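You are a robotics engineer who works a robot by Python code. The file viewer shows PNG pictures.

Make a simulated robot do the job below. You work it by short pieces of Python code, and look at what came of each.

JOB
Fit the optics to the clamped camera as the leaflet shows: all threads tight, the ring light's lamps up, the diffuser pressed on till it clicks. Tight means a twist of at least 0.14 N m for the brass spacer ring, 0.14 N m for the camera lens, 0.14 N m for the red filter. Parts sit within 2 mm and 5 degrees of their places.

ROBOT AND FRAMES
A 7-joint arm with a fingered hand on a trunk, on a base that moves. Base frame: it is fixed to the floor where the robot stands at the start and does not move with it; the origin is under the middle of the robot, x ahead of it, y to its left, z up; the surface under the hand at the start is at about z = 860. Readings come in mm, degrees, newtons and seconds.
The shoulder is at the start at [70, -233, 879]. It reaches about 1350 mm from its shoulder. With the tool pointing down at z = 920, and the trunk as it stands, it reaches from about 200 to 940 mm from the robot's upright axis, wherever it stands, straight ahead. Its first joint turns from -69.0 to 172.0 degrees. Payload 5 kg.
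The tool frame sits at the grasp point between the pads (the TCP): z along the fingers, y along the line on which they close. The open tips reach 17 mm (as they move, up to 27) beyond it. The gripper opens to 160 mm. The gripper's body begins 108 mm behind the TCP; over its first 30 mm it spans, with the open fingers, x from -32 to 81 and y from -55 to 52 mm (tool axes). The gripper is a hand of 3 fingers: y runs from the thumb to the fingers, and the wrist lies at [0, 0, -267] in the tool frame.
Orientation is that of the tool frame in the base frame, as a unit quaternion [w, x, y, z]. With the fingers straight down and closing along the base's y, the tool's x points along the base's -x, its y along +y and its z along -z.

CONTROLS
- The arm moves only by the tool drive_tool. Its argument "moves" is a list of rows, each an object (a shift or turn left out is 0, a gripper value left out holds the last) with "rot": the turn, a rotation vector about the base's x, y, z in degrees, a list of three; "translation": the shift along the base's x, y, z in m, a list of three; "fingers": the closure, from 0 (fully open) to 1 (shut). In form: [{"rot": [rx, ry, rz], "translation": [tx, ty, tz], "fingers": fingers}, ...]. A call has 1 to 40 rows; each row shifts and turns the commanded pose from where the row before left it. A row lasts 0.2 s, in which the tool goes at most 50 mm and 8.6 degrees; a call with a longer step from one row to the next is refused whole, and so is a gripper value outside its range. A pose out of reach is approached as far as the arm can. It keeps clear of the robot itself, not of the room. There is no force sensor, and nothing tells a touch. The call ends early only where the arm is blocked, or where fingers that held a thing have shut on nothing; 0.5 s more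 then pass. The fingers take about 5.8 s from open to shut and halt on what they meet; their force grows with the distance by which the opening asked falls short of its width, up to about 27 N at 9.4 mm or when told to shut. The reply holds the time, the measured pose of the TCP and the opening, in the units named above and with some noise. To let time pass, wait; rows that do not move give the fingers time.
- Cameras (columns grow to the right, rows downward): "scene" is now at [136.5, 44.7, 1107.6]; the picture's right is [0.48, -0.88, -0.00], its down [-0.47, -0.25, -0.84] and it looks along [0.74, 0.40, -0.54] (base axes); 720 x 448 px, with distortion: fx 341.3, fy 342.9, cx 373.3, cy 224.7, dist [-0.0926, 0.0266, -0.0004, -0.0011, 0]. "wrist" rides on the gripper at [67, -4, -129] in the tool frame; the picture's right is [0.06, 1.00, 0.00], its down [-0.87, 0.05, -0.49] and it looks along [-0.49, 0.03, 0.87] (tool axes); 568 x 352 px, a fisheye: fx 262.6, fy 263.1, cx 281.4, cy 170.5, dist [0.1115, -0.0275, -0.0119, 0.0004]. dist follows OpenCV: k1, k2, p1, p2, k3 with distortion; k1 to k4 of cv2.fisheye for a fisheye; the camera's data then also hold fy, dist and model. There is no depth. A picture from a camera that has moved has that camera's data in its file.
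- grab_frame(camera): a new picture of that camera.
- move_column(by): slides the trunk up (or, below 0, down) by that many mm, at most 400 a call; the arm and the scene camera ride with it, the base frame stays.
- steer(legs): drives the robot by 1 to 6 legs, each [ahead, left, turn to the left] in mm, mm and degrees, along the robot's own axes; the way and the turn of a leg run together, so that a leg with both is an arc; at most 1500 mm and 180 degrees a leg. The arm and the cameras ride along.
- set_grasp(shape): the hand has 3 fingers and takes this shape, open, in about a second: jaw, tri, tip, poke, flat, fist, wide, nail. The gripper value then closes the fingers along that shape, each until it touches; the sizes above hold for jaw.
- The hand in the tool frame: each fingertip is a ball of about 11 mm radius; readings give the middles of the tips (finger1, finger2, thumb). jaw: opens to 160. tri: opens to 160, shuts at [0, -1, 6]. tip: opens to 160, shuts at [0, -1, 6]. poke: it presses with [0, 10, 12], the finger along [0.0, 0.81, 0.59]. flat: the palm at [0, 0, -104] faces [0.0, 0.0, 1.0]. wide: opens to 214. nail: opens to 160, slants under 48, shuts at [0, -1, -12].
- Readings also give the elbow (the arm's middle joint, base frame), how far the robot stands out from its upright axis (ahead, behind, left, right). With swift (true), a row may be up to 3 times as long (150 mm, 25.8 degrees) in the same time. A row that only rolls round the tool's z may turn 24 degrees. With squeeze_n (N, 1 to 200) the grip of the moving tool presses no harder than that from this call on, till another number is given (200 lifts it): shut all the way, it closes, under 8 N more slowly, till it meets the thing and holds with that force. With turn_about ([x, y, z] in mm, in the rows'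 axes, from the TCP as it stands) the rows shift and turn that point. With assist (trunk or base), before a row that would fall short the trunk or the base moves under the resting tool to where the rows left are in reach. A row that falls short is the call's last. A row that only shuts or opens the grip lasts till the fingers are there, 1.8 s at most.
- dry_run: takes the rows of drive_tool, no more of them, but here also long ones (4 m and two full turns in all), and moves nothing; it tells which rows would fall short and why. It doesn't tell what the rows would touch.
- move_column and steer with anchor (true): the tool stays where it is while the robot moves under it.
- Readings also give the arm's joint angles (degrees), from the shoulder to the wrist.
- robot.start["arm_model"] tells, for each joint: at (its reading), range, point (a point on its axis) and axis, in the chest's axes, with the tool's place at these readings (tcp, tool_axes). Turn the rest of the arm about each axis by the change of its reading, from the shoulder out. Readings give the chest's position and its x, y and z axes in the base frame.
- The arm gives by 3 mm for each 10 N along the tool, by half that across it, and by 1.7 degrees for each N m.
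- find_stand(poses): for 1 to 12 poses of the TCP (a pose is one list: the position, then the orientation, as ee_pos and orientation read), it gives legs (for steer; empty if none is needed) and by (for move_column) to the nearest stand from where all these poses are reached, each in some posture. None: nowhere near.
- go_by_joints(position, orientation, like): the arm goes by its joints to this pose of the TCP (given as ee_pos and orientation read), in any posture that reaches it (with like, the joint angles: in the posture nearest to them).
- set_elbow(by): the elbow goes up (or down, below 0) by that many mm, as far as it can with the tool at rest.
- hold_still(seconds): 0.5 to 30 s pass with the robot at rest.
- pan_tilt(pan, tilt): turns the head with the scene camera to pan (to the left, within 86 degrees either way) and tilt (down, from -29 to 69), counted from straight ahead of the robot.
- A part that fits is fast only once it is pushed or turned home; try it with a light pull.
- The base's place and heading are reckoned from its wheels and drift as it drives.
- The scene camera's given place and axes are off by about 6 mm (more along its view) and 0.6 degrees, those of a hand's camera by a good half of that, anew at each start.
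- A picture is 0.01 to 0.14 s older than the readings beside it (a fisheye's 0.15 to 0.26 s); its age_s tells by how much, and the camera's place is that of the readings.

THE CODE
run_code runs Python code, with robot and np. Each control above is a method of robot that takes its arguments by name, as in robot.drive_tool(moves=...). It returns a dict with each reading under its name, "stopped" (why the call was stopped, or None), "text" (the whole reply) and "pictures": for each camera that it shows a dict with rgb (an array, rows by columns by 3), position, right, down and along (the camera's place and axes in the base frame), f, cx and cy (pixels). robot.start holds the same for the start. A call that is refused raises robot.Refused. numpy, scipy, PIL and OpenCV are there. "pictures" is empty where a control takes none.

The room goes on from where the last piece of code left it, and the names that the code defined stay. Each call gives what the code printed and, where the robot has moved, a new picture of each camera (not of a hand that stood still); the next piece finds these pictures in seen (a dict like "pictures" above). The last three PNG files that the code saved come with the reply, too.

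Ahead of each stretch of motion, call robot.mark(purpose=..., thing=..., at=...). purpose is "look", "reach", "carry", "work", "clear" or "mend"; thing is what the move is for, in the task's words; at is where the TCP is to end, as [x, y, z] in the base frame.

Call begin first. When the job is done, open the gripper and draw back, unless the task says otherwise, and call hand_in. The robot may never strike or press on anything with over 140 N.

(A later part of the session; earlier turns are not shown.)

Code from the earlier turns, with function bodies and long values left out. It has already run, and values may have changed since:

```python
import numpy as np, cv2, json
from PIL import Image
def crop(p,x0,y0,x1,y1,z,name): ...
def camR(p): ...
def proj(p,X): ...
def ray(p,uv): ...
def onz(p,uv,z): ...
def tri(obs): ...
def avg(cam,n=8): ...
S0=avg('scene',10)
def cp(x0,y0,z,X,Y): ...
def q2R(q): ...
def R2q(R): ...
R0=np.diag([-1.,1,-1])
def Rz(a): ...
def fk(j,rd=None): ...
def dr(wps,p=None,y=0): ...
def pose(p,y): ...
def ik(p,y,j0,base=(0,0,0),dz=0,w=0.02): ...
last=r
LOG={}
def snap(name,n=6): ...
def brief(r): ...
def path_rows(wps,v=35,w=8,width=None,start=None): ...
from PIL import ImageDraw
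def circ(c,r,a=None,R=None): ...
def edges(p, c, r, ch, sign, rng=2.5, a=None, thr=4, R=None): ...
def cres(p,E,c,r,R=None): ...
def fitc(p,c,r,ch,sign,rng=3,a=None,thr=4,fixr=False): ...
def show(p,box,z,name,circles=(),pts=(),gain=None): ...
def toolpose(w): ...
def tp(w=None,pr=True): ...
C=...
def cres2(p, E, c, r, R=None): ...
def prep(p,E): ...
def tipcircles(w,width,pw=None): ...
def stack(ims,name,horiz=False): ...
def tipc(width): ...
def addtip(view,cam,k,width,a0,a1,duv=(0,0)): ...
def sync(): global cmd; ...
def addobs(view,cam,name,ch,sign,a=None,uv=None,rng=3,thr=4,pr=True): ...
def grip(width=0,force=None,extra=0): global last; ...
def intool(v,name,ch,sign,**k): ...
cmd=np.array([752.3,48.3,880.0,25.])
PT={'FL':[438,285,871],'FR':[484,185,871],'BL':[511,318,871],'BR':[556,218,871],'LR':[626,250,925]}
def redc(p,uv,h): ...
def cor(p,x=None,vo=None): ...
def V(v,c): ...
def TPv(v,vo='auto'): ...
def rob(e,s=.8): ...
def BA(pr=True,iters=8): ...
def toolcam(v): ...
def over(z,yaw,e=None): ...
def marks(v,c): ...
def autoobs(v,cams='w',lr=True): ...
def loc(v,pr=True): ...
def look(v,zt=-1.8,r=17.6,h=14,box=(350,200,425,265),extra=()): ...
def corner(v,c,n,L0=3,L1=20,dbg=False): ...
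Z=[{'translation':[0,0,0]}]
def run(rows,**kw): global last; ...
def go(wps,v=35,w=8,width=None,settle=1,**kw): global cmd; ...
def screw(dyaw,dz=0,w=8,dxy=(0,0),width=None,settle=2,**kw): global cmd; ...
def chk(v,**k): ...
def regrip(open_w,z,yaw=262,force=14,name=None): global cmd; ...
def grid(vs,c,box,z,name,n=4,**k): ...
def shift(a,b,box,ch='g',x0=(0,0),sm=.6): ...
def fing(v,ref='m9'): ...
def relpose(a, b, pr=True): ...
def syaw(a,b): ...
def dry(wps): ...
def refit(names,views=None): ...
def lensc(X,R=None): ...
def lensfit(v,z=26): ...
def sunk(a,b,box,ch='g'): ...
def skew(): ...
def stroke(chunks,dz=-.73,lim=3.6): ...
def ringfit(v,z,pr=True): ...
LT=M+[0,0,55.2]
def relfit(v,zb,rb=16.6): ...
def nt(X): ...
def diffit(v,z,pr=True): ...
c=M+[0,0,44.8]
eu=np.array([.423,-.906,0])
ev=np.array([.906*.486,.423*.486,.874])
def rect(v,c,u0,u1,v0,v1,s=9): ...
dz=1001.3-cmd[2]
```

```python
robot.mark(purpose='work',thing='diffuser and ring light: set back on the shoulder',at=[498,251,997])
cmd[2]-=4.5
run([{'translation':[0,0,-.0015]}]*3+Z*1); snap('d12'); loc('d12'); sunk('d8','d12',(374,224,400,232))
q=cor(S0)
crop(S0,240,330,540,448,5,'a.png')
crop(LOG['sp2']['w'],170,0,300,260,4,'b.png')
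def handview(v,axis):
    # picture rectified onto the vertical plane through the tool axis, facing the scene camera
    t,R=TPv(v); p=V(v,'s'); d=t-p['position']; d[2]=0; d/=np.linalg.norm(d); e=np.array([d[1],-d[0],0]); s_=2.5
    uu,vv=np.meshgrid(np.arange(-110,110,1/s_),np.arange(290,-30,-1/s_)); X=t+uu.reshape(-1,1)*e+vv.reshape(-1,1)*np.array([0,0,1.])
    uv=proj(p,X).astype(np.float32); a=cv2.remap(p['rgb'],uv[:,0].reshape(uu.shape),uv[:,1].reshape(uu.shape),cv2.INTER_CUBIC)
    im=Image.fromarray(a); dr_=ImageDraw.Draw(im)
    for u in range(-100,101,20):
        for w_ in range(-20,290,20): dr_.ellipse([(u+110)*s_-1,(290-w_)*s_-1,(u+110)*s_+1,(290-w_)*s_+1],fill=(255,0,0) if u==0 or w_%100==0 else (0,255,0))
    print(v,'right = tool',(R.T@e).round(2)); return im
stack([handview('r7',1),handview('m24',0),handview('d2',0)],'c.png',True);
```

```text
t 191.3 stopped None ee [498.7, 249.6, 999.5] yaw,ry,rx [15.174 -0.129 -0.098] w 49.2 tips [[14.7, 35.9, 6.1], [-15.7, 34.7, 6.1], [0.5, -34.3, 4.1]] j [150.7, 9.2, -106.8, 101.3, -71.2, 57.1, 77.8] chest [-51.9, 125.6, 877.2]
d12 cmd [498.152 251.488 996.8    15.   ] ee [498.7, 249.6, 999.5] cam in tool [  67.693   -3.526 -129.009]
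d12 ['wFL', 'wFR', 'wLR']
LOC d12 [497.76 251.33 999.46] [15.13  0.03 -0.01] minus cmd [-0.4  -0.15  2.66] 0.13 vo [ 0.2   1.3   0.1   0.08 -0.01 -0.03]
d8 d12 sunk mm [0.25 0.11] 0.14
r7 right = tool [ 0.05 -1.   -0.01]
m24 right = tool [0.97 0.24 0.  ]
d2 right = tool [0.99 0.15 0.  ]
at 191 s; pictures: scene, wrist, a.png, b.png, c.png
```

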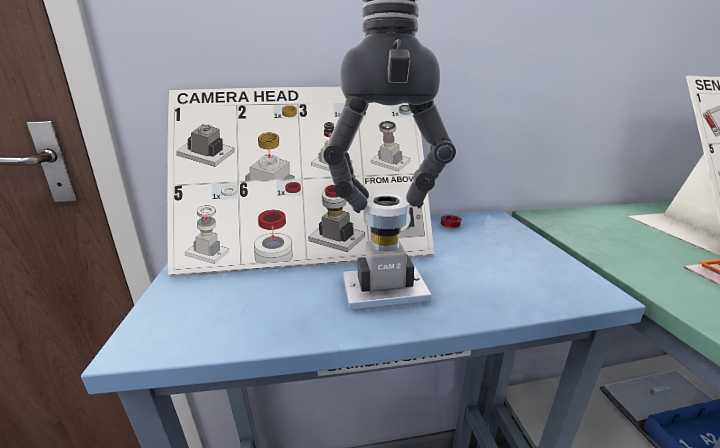

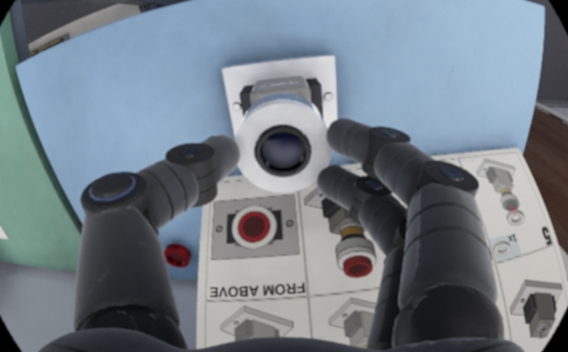

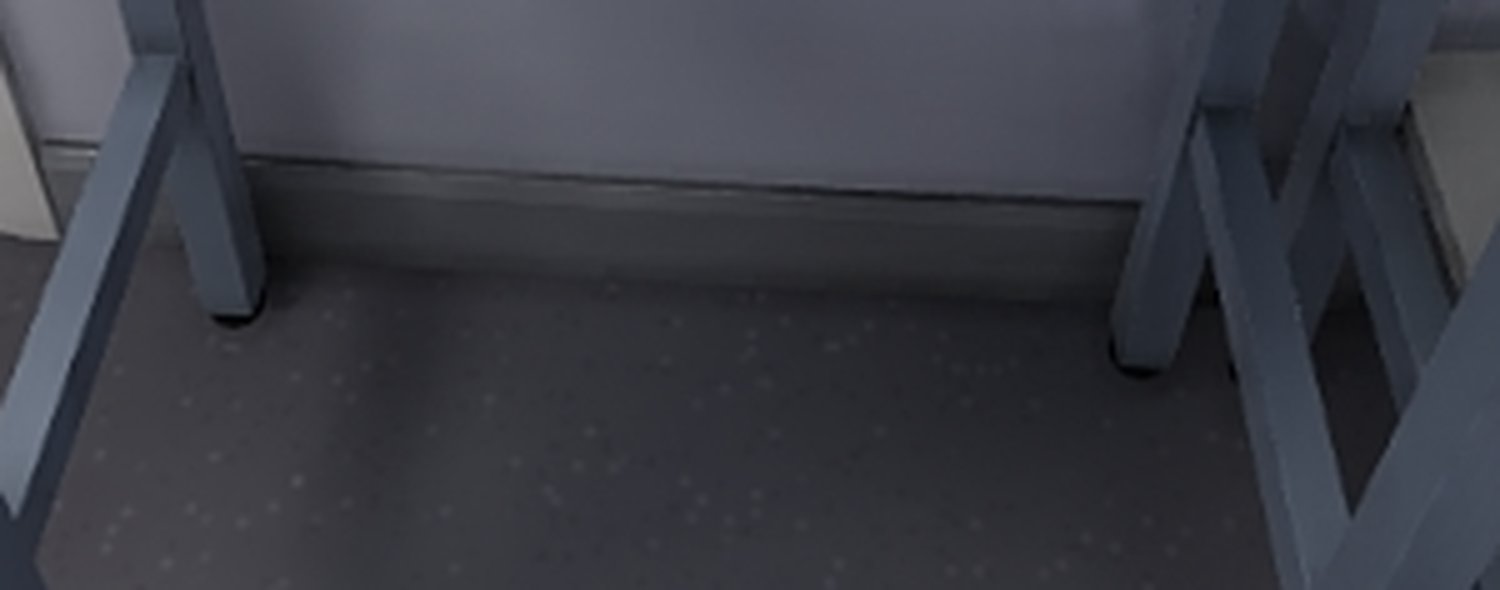

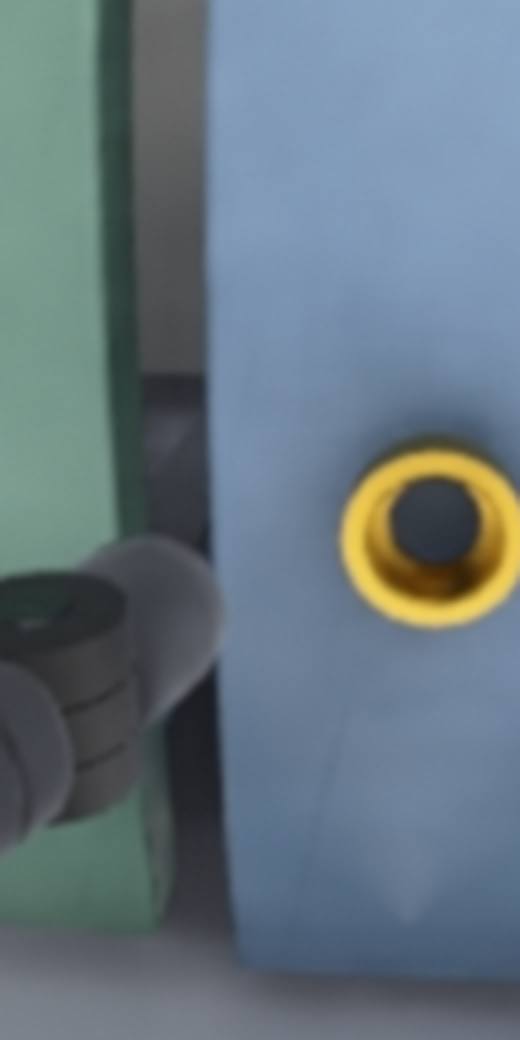

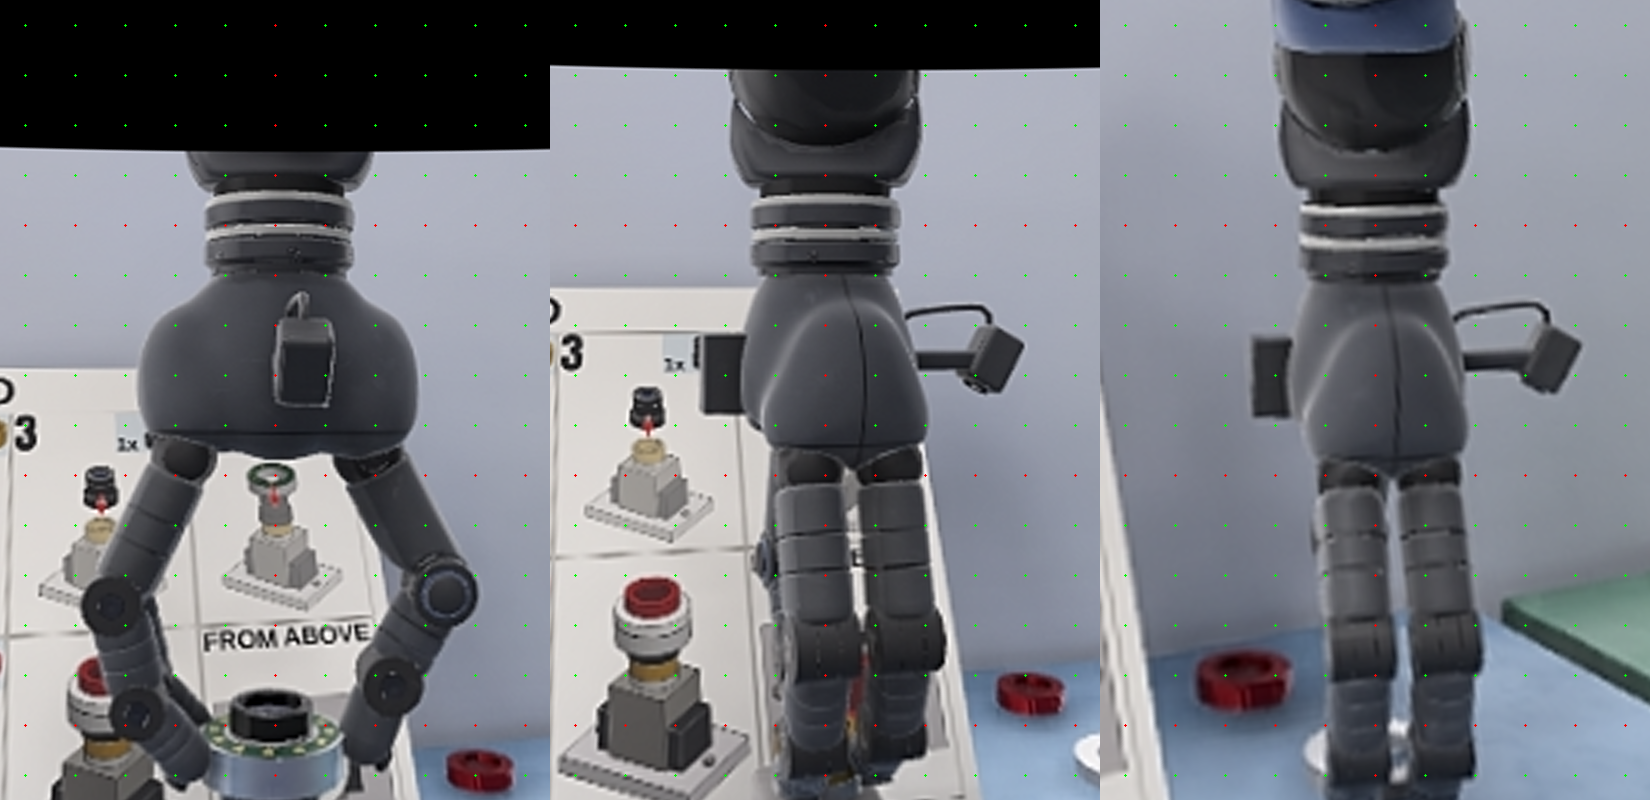

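```python
print(nt(onz(q,[cp(240,330,5,400,267),cp(240,330,5,700,285),cp(240,330,5,1000,302),cp(240,330,5,235,322),cp(240,330,5,1138,374)],0)))
# skirting top by stereo from the two stands
for zz in (80,100,120): print(zz,nt(onz(q,[cp(240,330,5,700,183)],zz)))
print('board TR',nt(tri([(V('start','w'),np.array([351,287.])),(V('start','s'),np.array([415.3,86.2]))])[0]))
RD=np.array(C['red'][:3]); print(nt(RD))
H=np.array([(28,76),(-28,76),(15,-79),(-15,-79),(82,8),(82,-16),(-50,12),(-50,-12)])
for y in range(20,135,10):
    P=np.c_[H,0*H[:,0]]@(Rz(y)@R0).T+RD; N=nt(P); print(y,'max n',N[:,0].max(),'min t',N[:,1].min())
j,e,pts=ik(RD+[0,0,4],90,np.array(LOG['d2']['r']['joint angles']),(-53,127,0)); print(j,nt(pts[3:]))
```

```text
[[ 829.4 -223.9    0. ]
 [ 829.2  -11.3    0. ]
 [ 826.6  198.2    0. ]
 [ 779.2 -330.     0. ]
 [ 777.1  286.9    0. ]]
80 [[856.4 -13.5  80. ]]
100 [[842.6 -13.1 100. ]]
120 [[828.8 -12.7 120. ]]
board TR [[ 788.6   82.1 1125.9]]
[[763.6 161.4 875.3]]
20 max n 814.5 min t 83.3
30 max n 814.5 min t 83.3
40 max n 815.0 min t 80.8
50 max n 814.0 min t 80.7
60 max n 821.2 min t 83.1
70 max n 830.1 min t 87.9
80 max n 836.9 min t 94.9
90 max n 841.5 min t 103.9
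100 max n 843.8 min t 110.0
110 max n 843.6 min t 110.6
120 max n 843.6 min t 110.6
130 max n 843.8 min t 110.0
[ 138.47     3.287 -130.077   80.626  -63.526   53.467  -17.666] [[ 322.4  270.9 1284.4]
 [ 708.   110.1 1202.1]
 [ 763.6  161.4 1146. ]
 [ 763.6  161.5 1091. ]
 [ 763.6  161.4  879.3]]
at 191 s; pictures: none, as the robot has not moved
```

```python
robot.mark(purpose='clear',thing='diffuser',at=[498,251,1025])
cmd[2]+=2
run([{'translation':[0,0,.002]},{'fingers':1-62/160}])
go([np.r_[cmd[:2],1022,17]],v=14,settle=0)
ecc=np.array([0,1.6,0]); g=np.r_[(RD-Rz(72)@ecc)[:2],879,72]
wps=[(620,140,1022,42),(738,128,965,66),g+[-1,-4,35,0],g+[0,0,22,0]]
if dry(wps+[g]):
    robot.mark(purpose='reach',thing='red filter',at=[float(x) for x in g[:3]])
    go(wps,v=22,width=48,settle=2); tp(); snap('f1')
    t,R=TPv('f1'); o=fitc(toolcam('f1'),R0@R.T@(RD-t),21,'red',-1,a=np.r_[np.arange(-110,20,4),np.arange(100,125,4)],rng=4); print(o[0],o[1],o[3])
    show(V('f1','w'),(215,85,350,205),7,'a.png',circles=[(RD,21)],pts=[o[2]],gain=.6)
    show(V('f1','s'),(340,140,520,260),7,'b.png',gain=.8)
```

```text
t 192.6 stopped None ee [500.5, 250.7, 997.6] yaw,ry,rx [15.174 -0.015 -0.114] w 62.7 tips [[15.5, 41.9, 6.0], [-15.2, 40.9, 5.7], [0.4, -43.1, 4.2]] j [150.6, 9.2, -106.7, 101.3, -71.2, 57.1, 77.8] chest [-51.5, 125.6, 877.1]
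t 193.9 stopped None ee [498.5, 251.3, 1021.5] yaw,ry,rx [16.908  0.147  0.21 ] w 63.3 tips [[15.5, 41.9, 6.0], [-15.2, 40.9, 5.7], [0.4, -43.1, 4.2]] j [152.3, 8.6, -107.5, 99.1, -72.4, 59.5, 73.5] chest [-51.6, 125.6, 877.1]
every row is in reach
t 198.3 stopped None ee [763.3, 178.8, 897.7] yaw,ry,rx [72.021  0.025 -0.16 ] w 48.2 tips [[15.7, 35.5, 6.2], [-14.7, 35.1, 6.0], [0.6, -36.1, 5.3]] j [140.5, 2.0, -131.7, 79.0, -63.4, 56.3, -0.6] chest [-50.7, 126.5, 878.7]
tool [763.36 179.63 899.68] yaw,ry,rx [71.886  0.255 -0.128] | minus cmd [ 1.54  3.32 -1.32] -0.114
f1 cmd [761.818 176.31  901.     72.   ] ee [763.3, 178.8, 897.7] cam in tool [  66.113   -4.152 -131.014]
[ -1.935  -0.609 -24.377] 21.14607427563492 0.09145483979460403
at 198 s; pictures: scene, wrist, a.png, b.png
```

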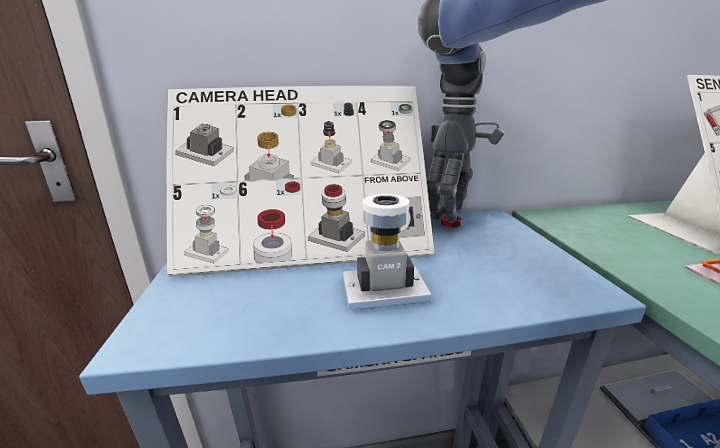

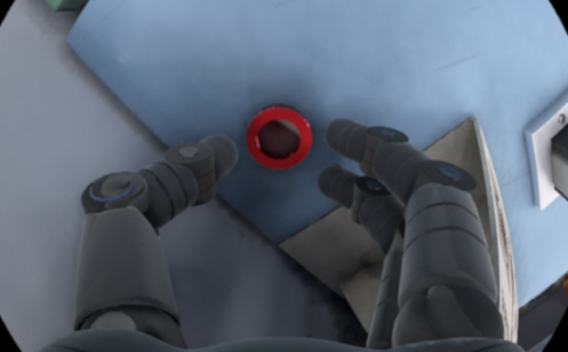

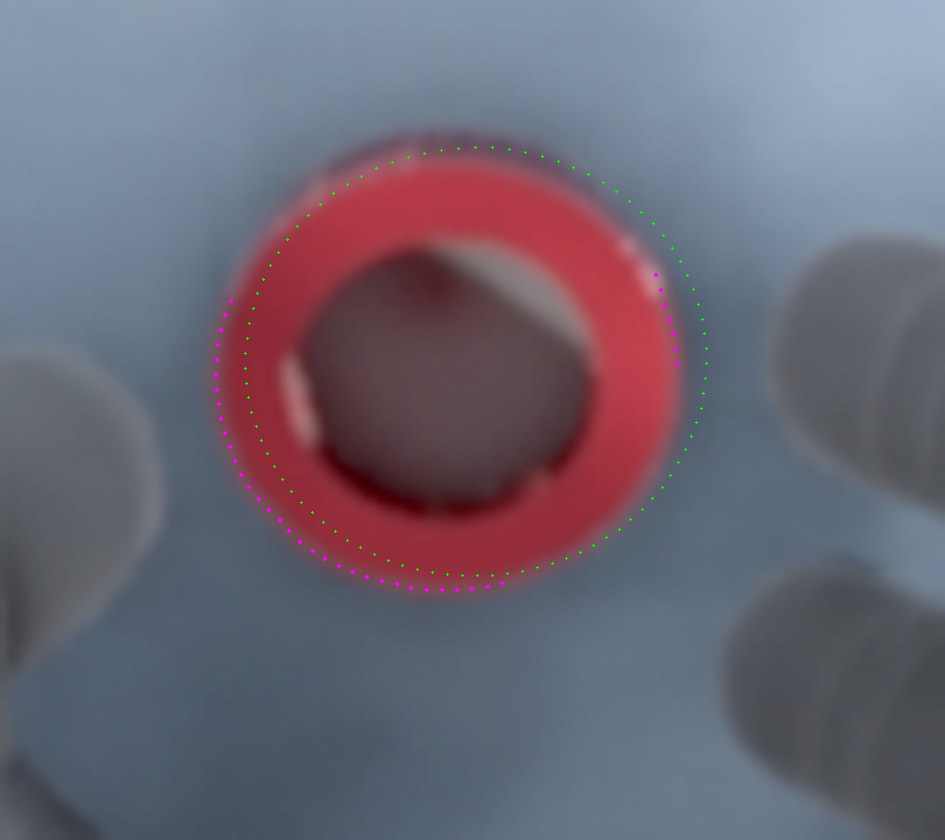

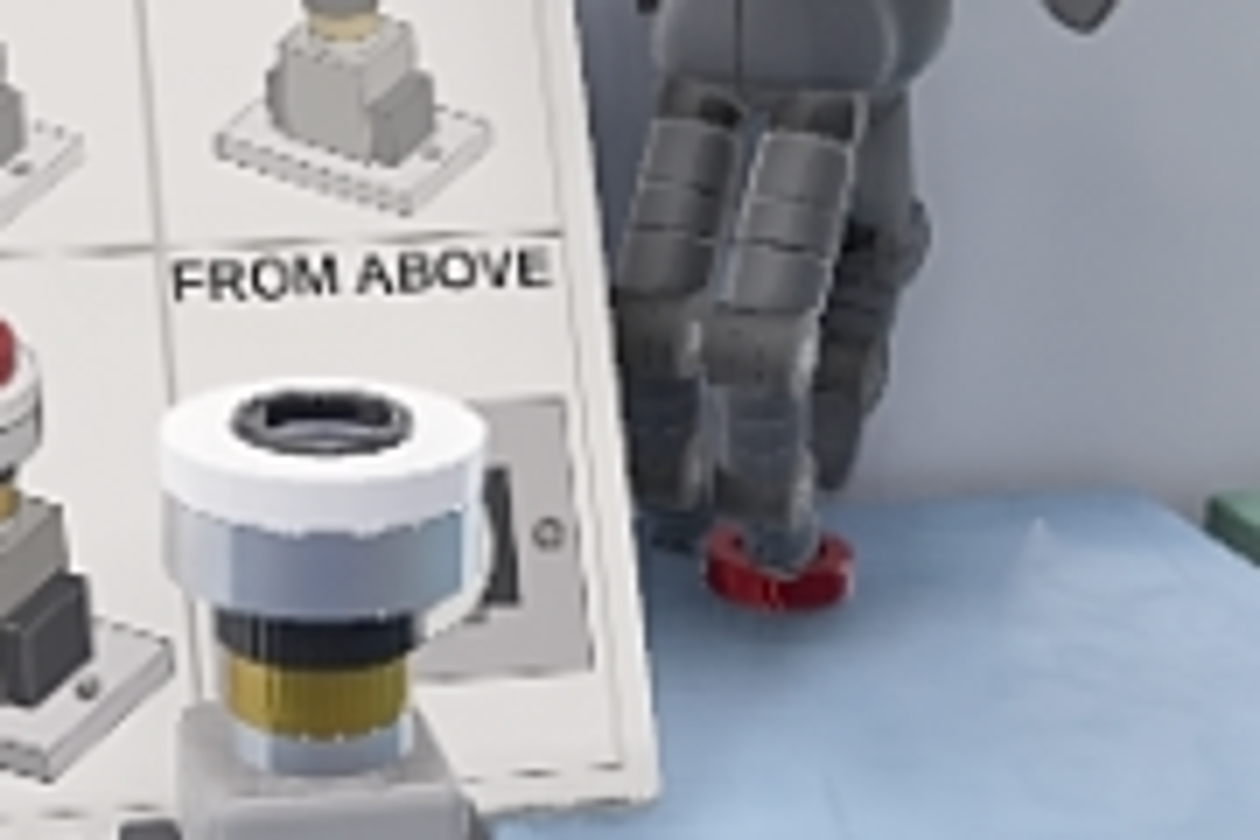

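```python
AR=np.r_[np.arange(-62,30,4),np.arange(80,100,4),np.arange(135,245,4)]
def redfit(v,z,rng=3):
    q=toolcam(v); o=fitc(q,[0,1.6,z],21,'red',-1,a=AR,rng=rng); o1=fitc(q,o[0],13.8,'red',1,a=np.arange(90,270,5),rng=2)
    print(v,'outer',o[0],round(o[1],2),round(o[3],2),'inner',o1[0],round(o1[1],2)); return o,o1
c=t+R@R0@o[0]; cmd[:3]=t-[0,0,.4]; g=np.r_[(c-Rz(69)@ecc)[:2],879.5,69]
go([g+[0,0,12,0],g],v=6,w=2,settle=2); tp(); snap('f2'); t,R=TPv('f2'); o,o1=redfit('f2',RD[2]-t[2],4)
show(V('f2','w'),(215,95,350,205),7,'a.png',pts=[o[2],o1[2]],gain=.6)
show(V('f2','s'),(410,160,500,245),9,'b.png',gain=.7);
```

```text
t 200.0 stopped None ee [763.9, 173.9, 878.3] yaw,ry,rx [69.477  0.094 -0.065] w 48.2 tips [[15.7, 35.5, 6.2], [-14.7, 35.1, 6.0], [0.6, -36.1, 5.3]] j [139.0, 3.2, -130.6, 80.4, -63.5, 53.9, 2.5] chest [-50.6, 126.5, 878.7]
tool [762.94 175.45 879.93] yaw,ry,rx [69.393  0.265  0.014] | minus cmd [-1.78 -1.53  0.43] 0.393
f2 cmd [764.717 176.978 879.5    69.   ] ee [763.9, 173.9, 878.3] cam in tool [  65.923   -2.879 -130.595]
f2 outer [ 2.037  2.43  -4.602] 21.2 0.1 inner [ 1.913  2.294 -4.602] 13.76
at 200 s; pictures: scene, wrist, a.png, b.png
```

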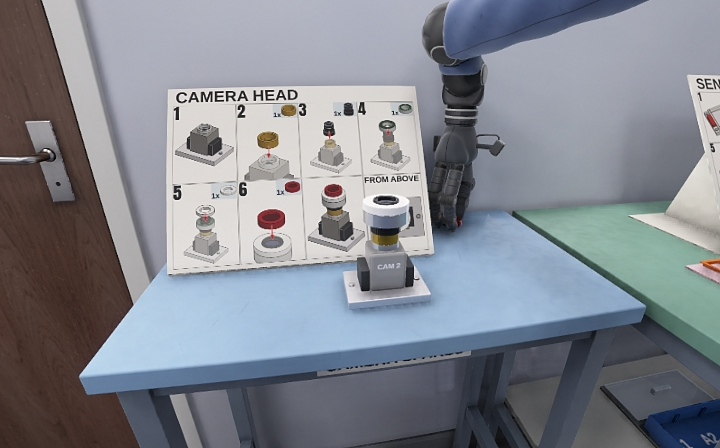

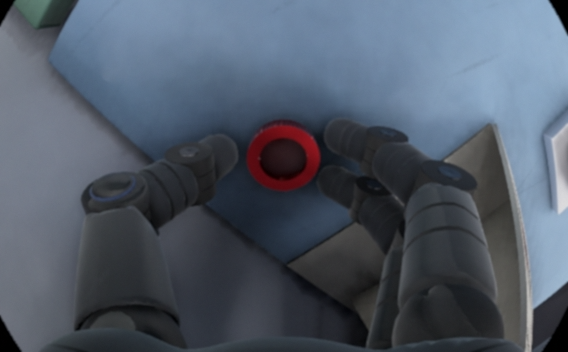

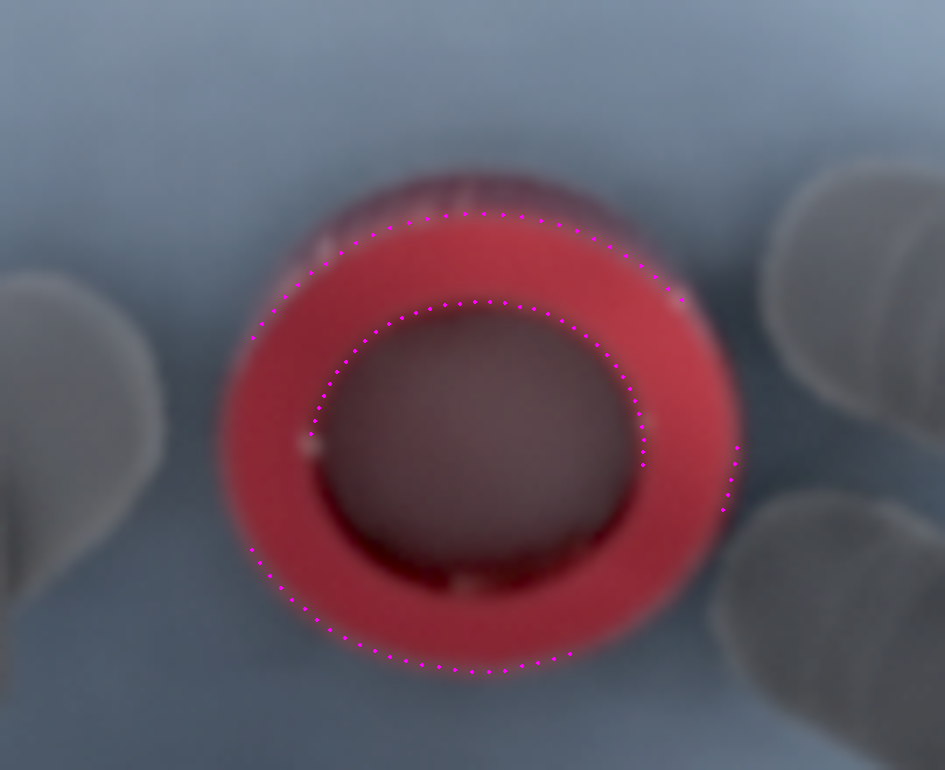

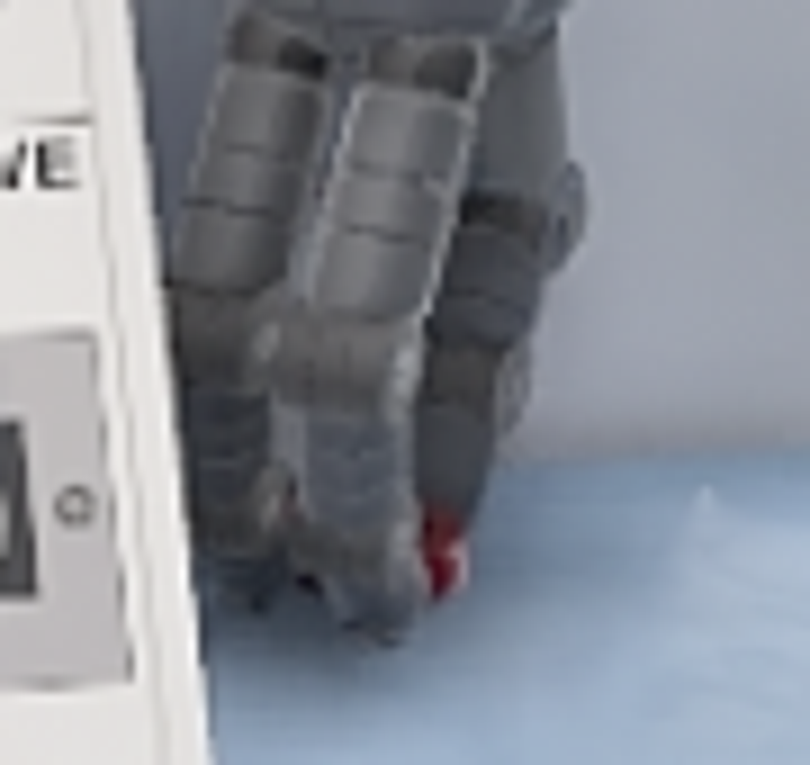

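```python
cmd[:3]=t; d=Rz(69)@np.array([1.3,.6,-.2]); cmd[:3]+=d
run([{'translation':list(d/1000)},{'fingers':1.0}]+Z,squeeze_n=13); tp(); snap('f3'); t,R=TPv('f3'); zf=-4.2; o,o1=redfit('f3',zf)
if 28<last['gripper_width']<42 and np.linalg.norm(o[0][:2]-[0,1.6])<2:
    ecc=np.r_[o[0][:2],0]
    wps=[cmd+[0,-4,22,0],(738,130,960,78),(610,140,1028,165),over(1030,256),over(1016,262)]
    if dry(wps+[over(1008,262),over(1008,100),over(1008,-64)]):
        robot.mark(purpose='carry',thing='red filter',at=[494,254,1009])
        go(wps,v=22,w=8.4,settle=2); tp(); snap('f4'); t,R=loc('f4'); o,o1=redfit('f4',zf)
        c=t+R@R0@o[0]; print('spigot - socket',c+R[:,2]*14-LT)
        show(V('f4','w'),(215,85,350,205),7,'a.png',circles=[(LT-[0,0,1],29)],pts=[o[2]],gain=.7)
        show(V('f4','s'),(340,160,430,245),11,'b.png',circles=[(c,21,R),(c+R[:,2]*11,21,R)],gain=.8)
```

```text
t 201.5 stopped None ee [763.6, 173.9, 879.2] yaw,ry,rx [69.477  0.065  0.094] w 33.1 tips [[16.4, 27.4, 5.5], [-14.6, 28.0, 6.3], [-0.3, -26.3, 3.6]] j [139.0, 3.2, -130.5, 80.4, -63.5, 53.8, 2.7] chest [-50.6, 126.5, 878.7]
tool [763.32 175.09 879.33] yaw,ry,rx [69.412  0.307 -0.063] | minus cmd [ 0.48 -1.8  -0.4 ] 0.412
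f3 cmd [762.846 176.881 879.725  69.   ] ee [763.6, 173.9, 879.2] cam in tool [  65.468   -3.635 -129.381]
f3 outer [ 1.239  3.214 -4.2  ] 21.28 0.19 inner [ 0.986  3.16  -4.2  ] 13.76
at 202 s; pictures: scene, wrist
```

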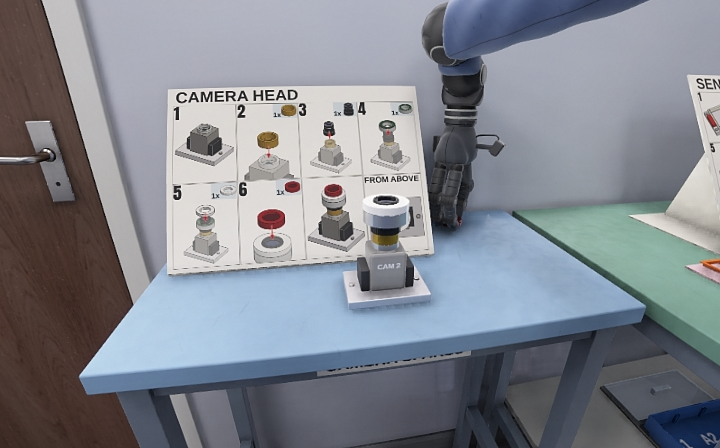

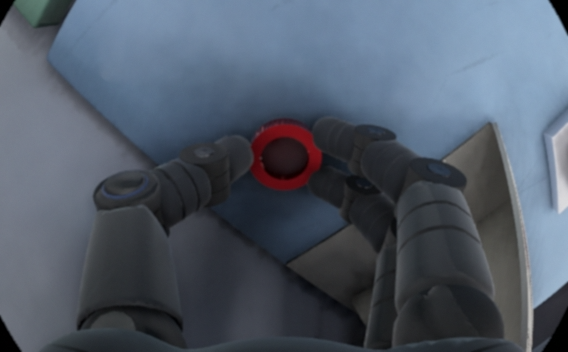

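```python
print('board vs fixture',shift(LOG['d1']['s'],LOG['f3']['s'],(175,90,340,260))[0],shift(LOG['d1']['s'],LOG['f3']['s'],(345,256,435,312))[0])
cmd[:3]+=[.3,-1.2,-.2]; ecc=np.array([.9,2.6,0])
wps=[cmd+[0,-4,22,0],(738,130,960,78),(610,140,1028,165),over(1030,256),over(1016,262)]
if dry(wps+[over(1008,262),over(1008,100),over(1008,-64)]):
    robot.mark(purpose='carry',thing='red filter',at=[494,254,1009])
    go(wps,v=22,w=8.4,settle=2); tp(); snap('f4'); t,R=loc('f4'); o,o1=redfit('f4',zf)
    c=t+R@R0@o[0]; print('spigot - socket',c+R[:,2]*14-LT)
    show(V('f4','w'),(215,85,350,205),7,'a.png',circles=[(LT-[0,0,1],29)],pts=[o[2]],gain=.7)
    show(V('f4','s'),(340,160,430,245),11,'b.png',circles=[(c,21,R),(c+R[:,2]*11,21,R)],gain=.8)
```

```text
board vs fixture [ 0.04 -0.06] [0.28 0.22]
every row is in reach
t 207.8 stopped None ee [493.7, 252.7, 1015.6] yaw,ry,rx [-97.866   0.312   0.184] w 33.2 tips [[16.4, 27.4, 5.5], [-14.6, 28.0, 6.3], [-0.3, -26.3, 3.6]] j [161.0, 6.2, -119.3, 102.2, -51.3, 64.6, -161.6] chest [-52.6, 125.9, 878.4]
tool [ 492.49  254.29 1016.64] yaw,ry,rx [262.202  -0.006   0.138] | minus cmd [-0.95 -0.19  0.64] 0.202
f4 cmd [ 493.433  254.481 1016.     262.   ] ee [493.7, 252.7, 1015.6] cam in tool [  68.409   -6.229 -130.   ]
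f4 ['wFL', 'wBL', 'wLR']
LOC f4 [ 492.97  254.21 1016.14] [262.19  -0.03   0.14] minus cmd [-0.46 -0.28  0.14] 0.19 vo [ 0.44 -0.08 -0.5  -0.   -0.02 -0.01]
f4 outer [-0.28   2.671 -4.2  ] 22.05 0.32 inner [ 1.066  3.127 -4.2  ] 13.84
spigot - socket [-0.215  0.936  6.828]
at 208 s; pictures: scene, wrist, a.png, b.png
```

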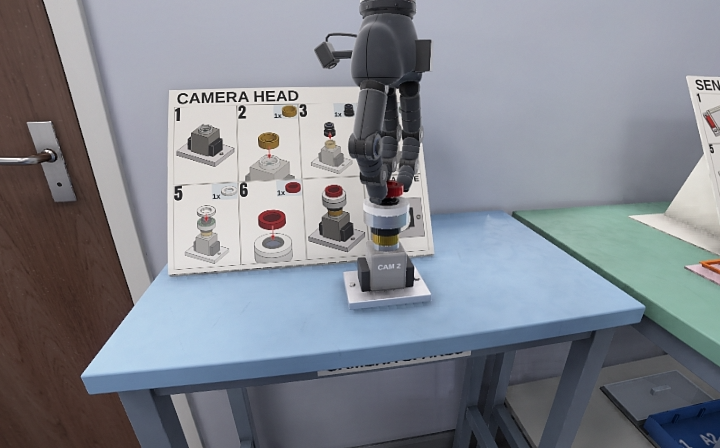

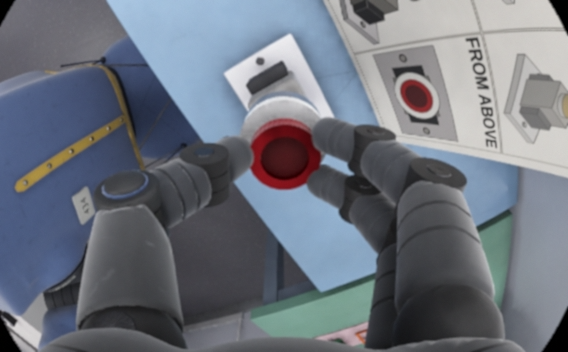

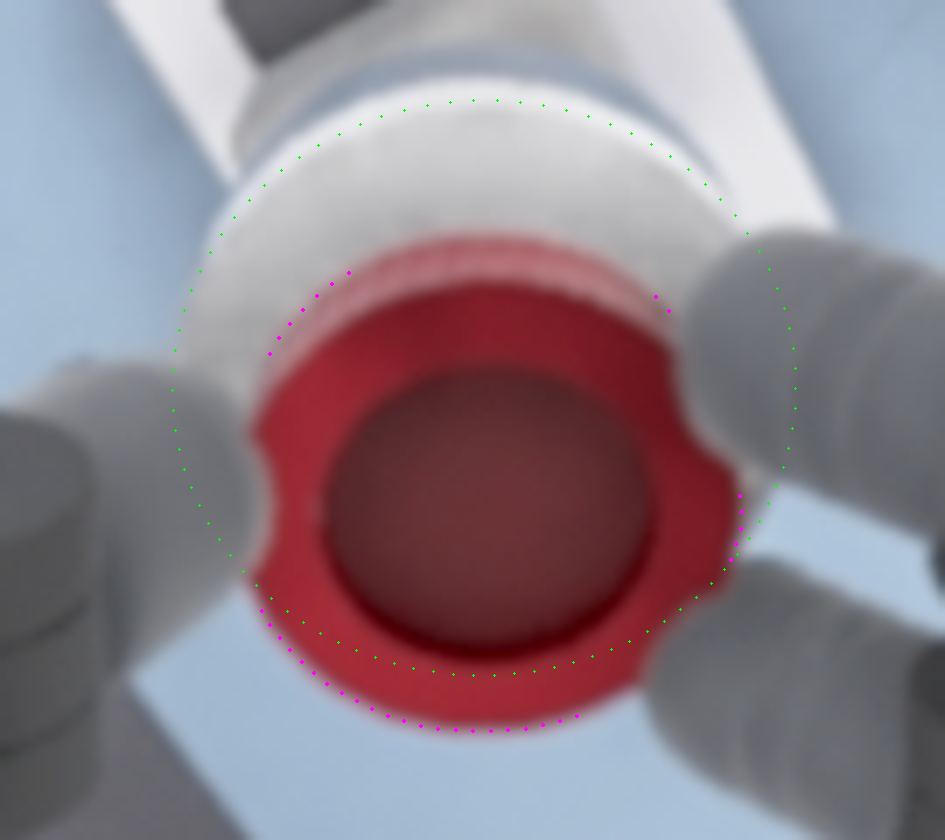

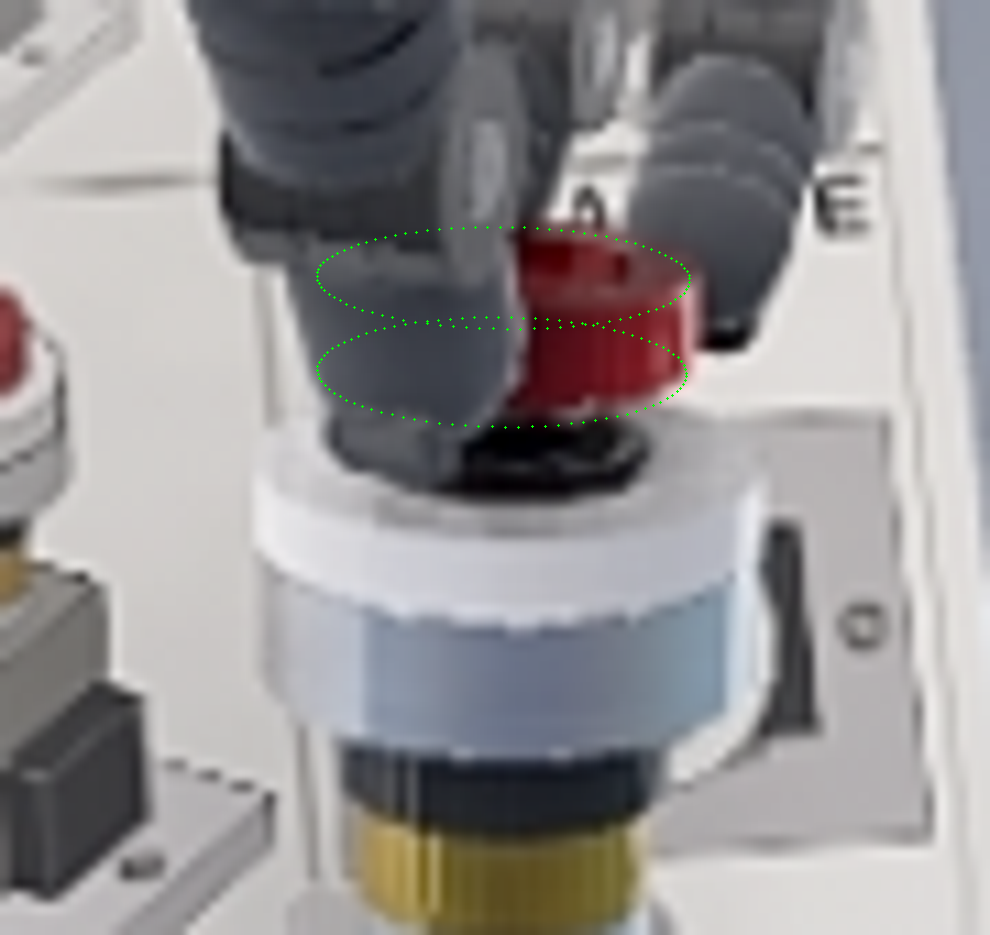

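```python
def redfit(v,z,rng=2.5,c0=(0.6,2.6)):
    q=toolcam(v); o1=fitc(q,[c0[0],c0[1],z],13.8,'red',1,a=np.arange(90,270,5),rng=3); o=fitc(q,o1[0],21,'grn',1,a=AR,rng=2)
    o2=fitc(q,o[0]-[0,0,11],21,'grn',1,a=np.arange(145,220,3),rng=2,fixr=True,thr=2)
    print(v,'outer',o[0],round(o[1],2),round(o[3],2),'inner',o1[0],round(o1[1],2),'low',o2[0]); return o,o1
for v in('f2','f3','f4'):
    try: o,o1=redfit(v,-3.5)
    except Exception as ex: print(v,ex)
t,R=TPv('f4'); c=t+R@R0@o[0]; print('spigot - socket',c+R[:,2]*14-LT)
show(V('f4','s'),(350,170,420,235),14,'b.png',circles=[(c,21,R),(c+R[:,2]*11,21,R),(LT-[0,0,1],29)],gain=.8);
```

```text
f2 outer [ 1.462  2.197 -3.5  ] 20.44 0.1 inner [ 1.352  2.244 -3.5  ] 13.65 low [  1.682   2.361 -14.5  ]
f3 outer [ 0.855  3.122 -3.5  ] 20.65 0.11 inner [ 0.629  3.125 -3.5  ] 13.68 low [  0.877   3.071 -14.5  ]
f4 outer [ 0.861  3.064 -3.5  ] 20.74 0.12 inner [ 0.724  3.093 -3.5  ] 13.78 low [  0.962   3.014 -14.5  ]
spigot - socket [ 0.018 -0.25   7.526]
at 208 s; pictures: b.png
```

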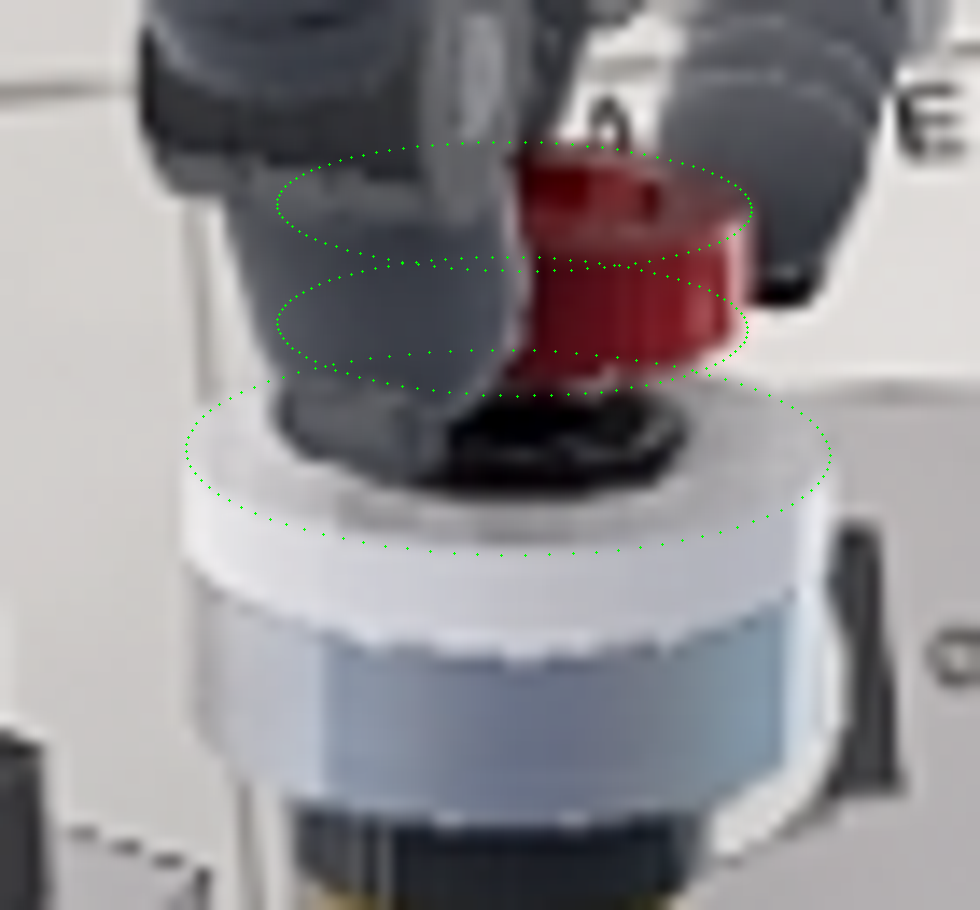

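```python
ecc=np.array([.8,3.05,0]); cmd[:3]=TPv('f4')[0]
go([over(1010.2,262)],v=3,settle=2); snap('f5'); t,R=loc('f5')
off=t+R@R0@np.r_[ecc[:2],-17.5]-LT; print('spigot - socket',off); v='f5'
if np.linalg.norm(off[:2])<1.3:
    cmd[:3]=t; go([over(t[2]-.4,262),over(1006.5,262)],v=2,settle=2); snap('f6'); t,R=loc('f6')
    print('spigot - socket',t+R@R0@np.r_[ecc[:2],-17.5]-LT); v='f6'
o,o1=redfit(v,-3.5)
stack([show(V(v,'w'),(215,85,350,205),6,None,gain=.7),show(V(v,'s'),(350,170,420,235),11,None,gain=.8)],'a.png',True);
```

```text
t 209.1 stopped None ee [494.8, 254.1, 1009.7] yaw,ry,rx [-97.866   0.151   0.173] w 33.2 tips [[16.4, 27.4, 5.5], [-14.6, 28.0, 6.3], [0.3, -27.1, 4.0]] j [160.6, 6.3, -119.1, 102.6, -51.2, 64.1, -161.2] chest [-52.6, 125.7, 878.4]
f5 cmd [ 492.973  254.445 1010.2    262.   ] ee [494.8, 254.1, 1009.7] cam in tool [  68.087   -6.222 -131.803]
f5 ['wFL', 'wBL', 'wLR']
LOC f5 [ 493.25  254.83 1011.8 ] [262.05   0.07   0.1 ] minus cmd [0.27 0.39 1.6 ] 0.05 vo [ 0.41 -0.47 -0.8  -0.02 -0.02  0.01]
spigot - socket [0.251 0.42  3.178]
t 210.6 stopped None ee [494.1, 253.1, 1008.5] yaw,ry,rx [-97.865  -0.011   0.162] w 33.3 tips [[16.4, 27.4, 5.5], [-15.0, 26.9, 5.1], [-0.2, -26.8, 4.9]] j [160.5, 6.5, -119.0, 103.0, -51.1, 63.6, -160.9] chest [-52.8, 125.8, 878.4]
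f6 cmd [ 492.973  254.445 1006.5    262.   ] ee [494.1, 253.1, 1008.5] cam in tool [  68.38    -4.576 -128.607]
f6 ['wFL', 'wBL', 'wLR']
LOC f6 [ 493.22  254.03 1008.64] [262.12  -0.1    0.17] minus cmd [ 0.24 -0.42  2.14] 0.12 vo [-0.69 -0.53  0.55 -0.02  0.02 -0.03]
spigot - socket [ 0.277 -0.362  0.032]
f6 outer [ 1.301  2.856 -3.5  ] 20.85 0.09 inner [ 1.167  2.864 -3.5  ] 13.86 low [  1.203   2.933 -14.5  ]
at 211 s; pictures: scene, wrist, a.png
```

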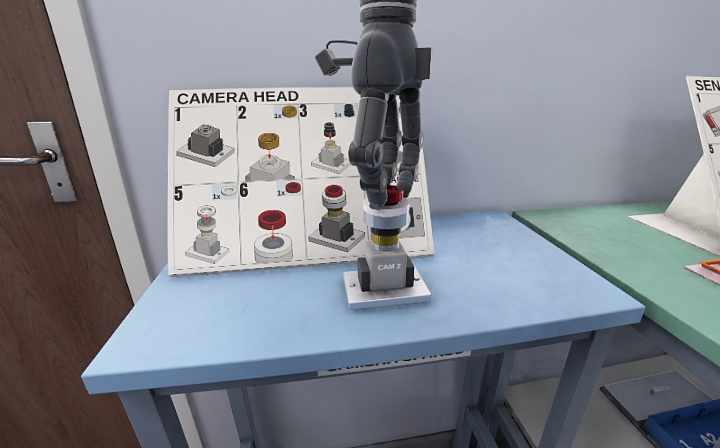

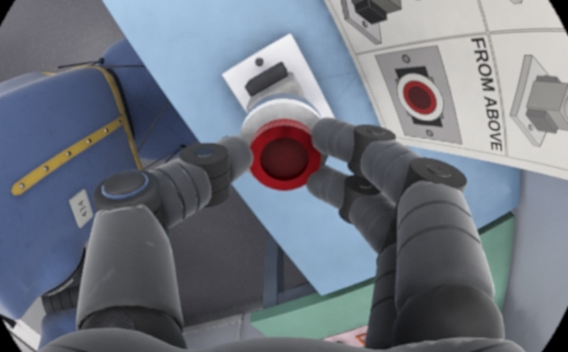

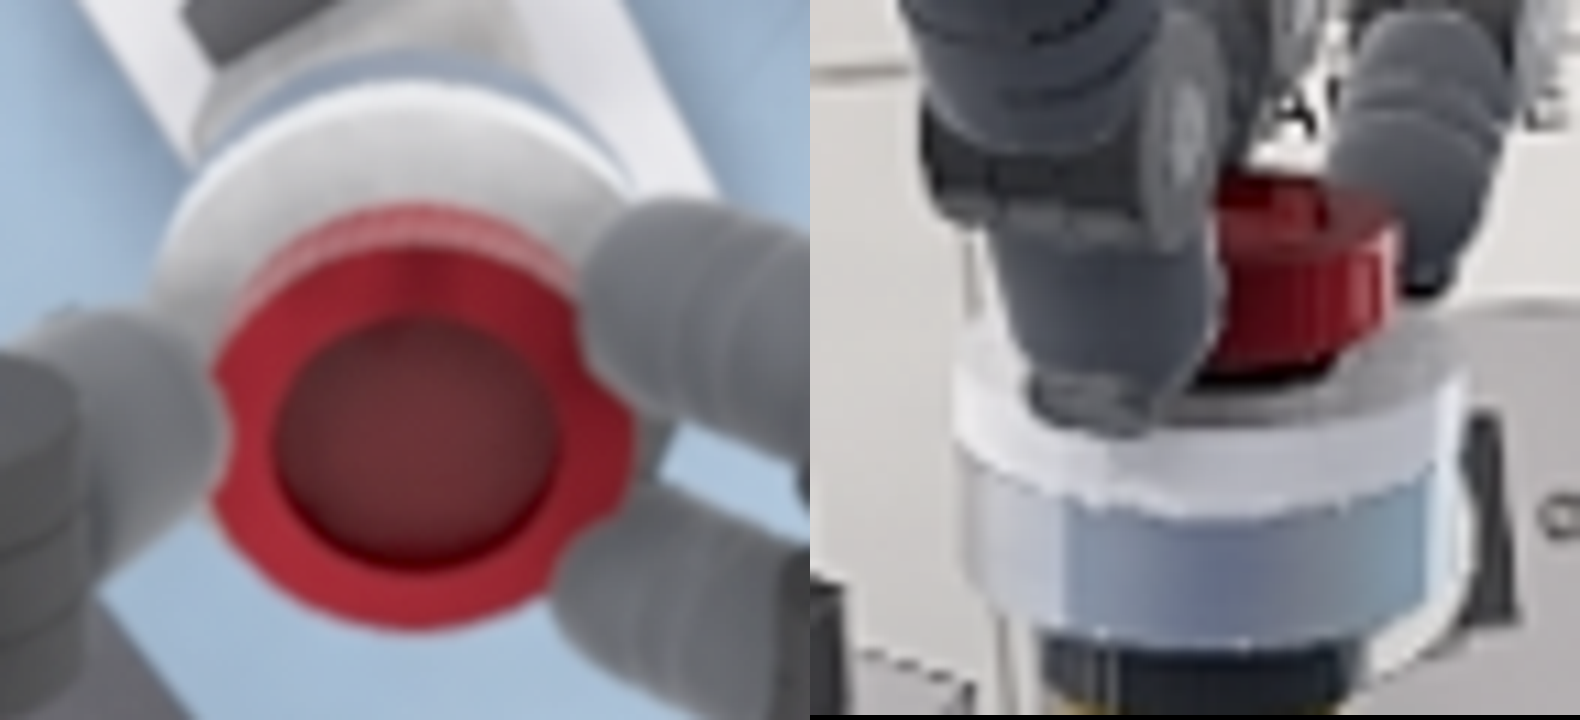

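```python
robot.mark(purpose='work',thing='red filter: screw it in',at=[495,253,1007])
ecc=np.array([.7,2.8,0])
tight=stroke([164,164],dz=-.4); run(Z); tp(); snap('f7'); t,R=loc('f7'); o,o1=redfit('f7',-3.5); v='f7'
stack([show(V(v,'w'),(215,85,350,205),6,None,gain=.7),show(V(v,'s'),(350,170,420,235),11,None,gain=.8)],'a.png',True);
```

```text
t 215.0 stopped None ee [499.9, 252.5, 1008.0] yaw,ry,rx [98.275  0.012  0.162] w 34.0 tips [[14.7, 26.0, 4.6], [-15.0, 26.9, 5.1], [-0.6, -27.1, 4.1]] j [152.1, 8.7, -108.3, 100.6, -69.6, 58.7, -5.4] chest [-52.7, 125.8, 878.4]
   skew 0.9
t 219.5 stopped None ee [493.1, 250.1, 1007.4] yaw,ry,rx [-65.76    0.164   0.379] w 34.0 tips [[15.1, 26.5, 6.1], [-15.0, 26.9, 5.1], [-0.6, -27.1, 4.1]] j [151.2, 9.4, -106.5, 101.1, -71.1, 57.9, 158.8] chest [-52.3, 125.6, 878.2]
   skew 0.4
t 219.7 stopped None ee [493.1, 250.3, 1007.4] yaw,ry,rx [-65.76    0.164   0.379] w 34.0 tips [[15.1, 26.5, 6.1], [-15.0, 26.9, 5.1], [-0.6, -27.1, 4.1]] j [151.2, 9.4, -106.5, 101.1, -71.1, 57.9, 158.8] chest [-52.4, 125.7, 878.2]
tool [ 493.53  251.95 1008.04] yaw,ry,rx [-65.896  -0.051   0.475] | minus cmd [ 0.72 -0.92  1.94] 0.104
f7 cmd [ 492.806  252.862 1006.1    -66.   ] ee [493.1, 250.3, 1007.4] cam in tool [  68.342   -3.305 -129.611]
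f7 ['wFL', 'wBL']
LOC f7 [ 492.91  252.32 1007.89] [-65.91  -0.03   0.49] minus cmd [ 0.11 -0.54  1.79] 0.09 vo [-0.54  0.34 -0.12  0.02  0.03 -0.01]
f7 outer [ 1.404  2.938 -3.5  ] 20.94 0.1 inner [ 1.332  2.929 -3.5  ] 13.91 low [  1.283   3.064 -14.5  ]
at 220 s; pictures: scene, wrist, a.png
```

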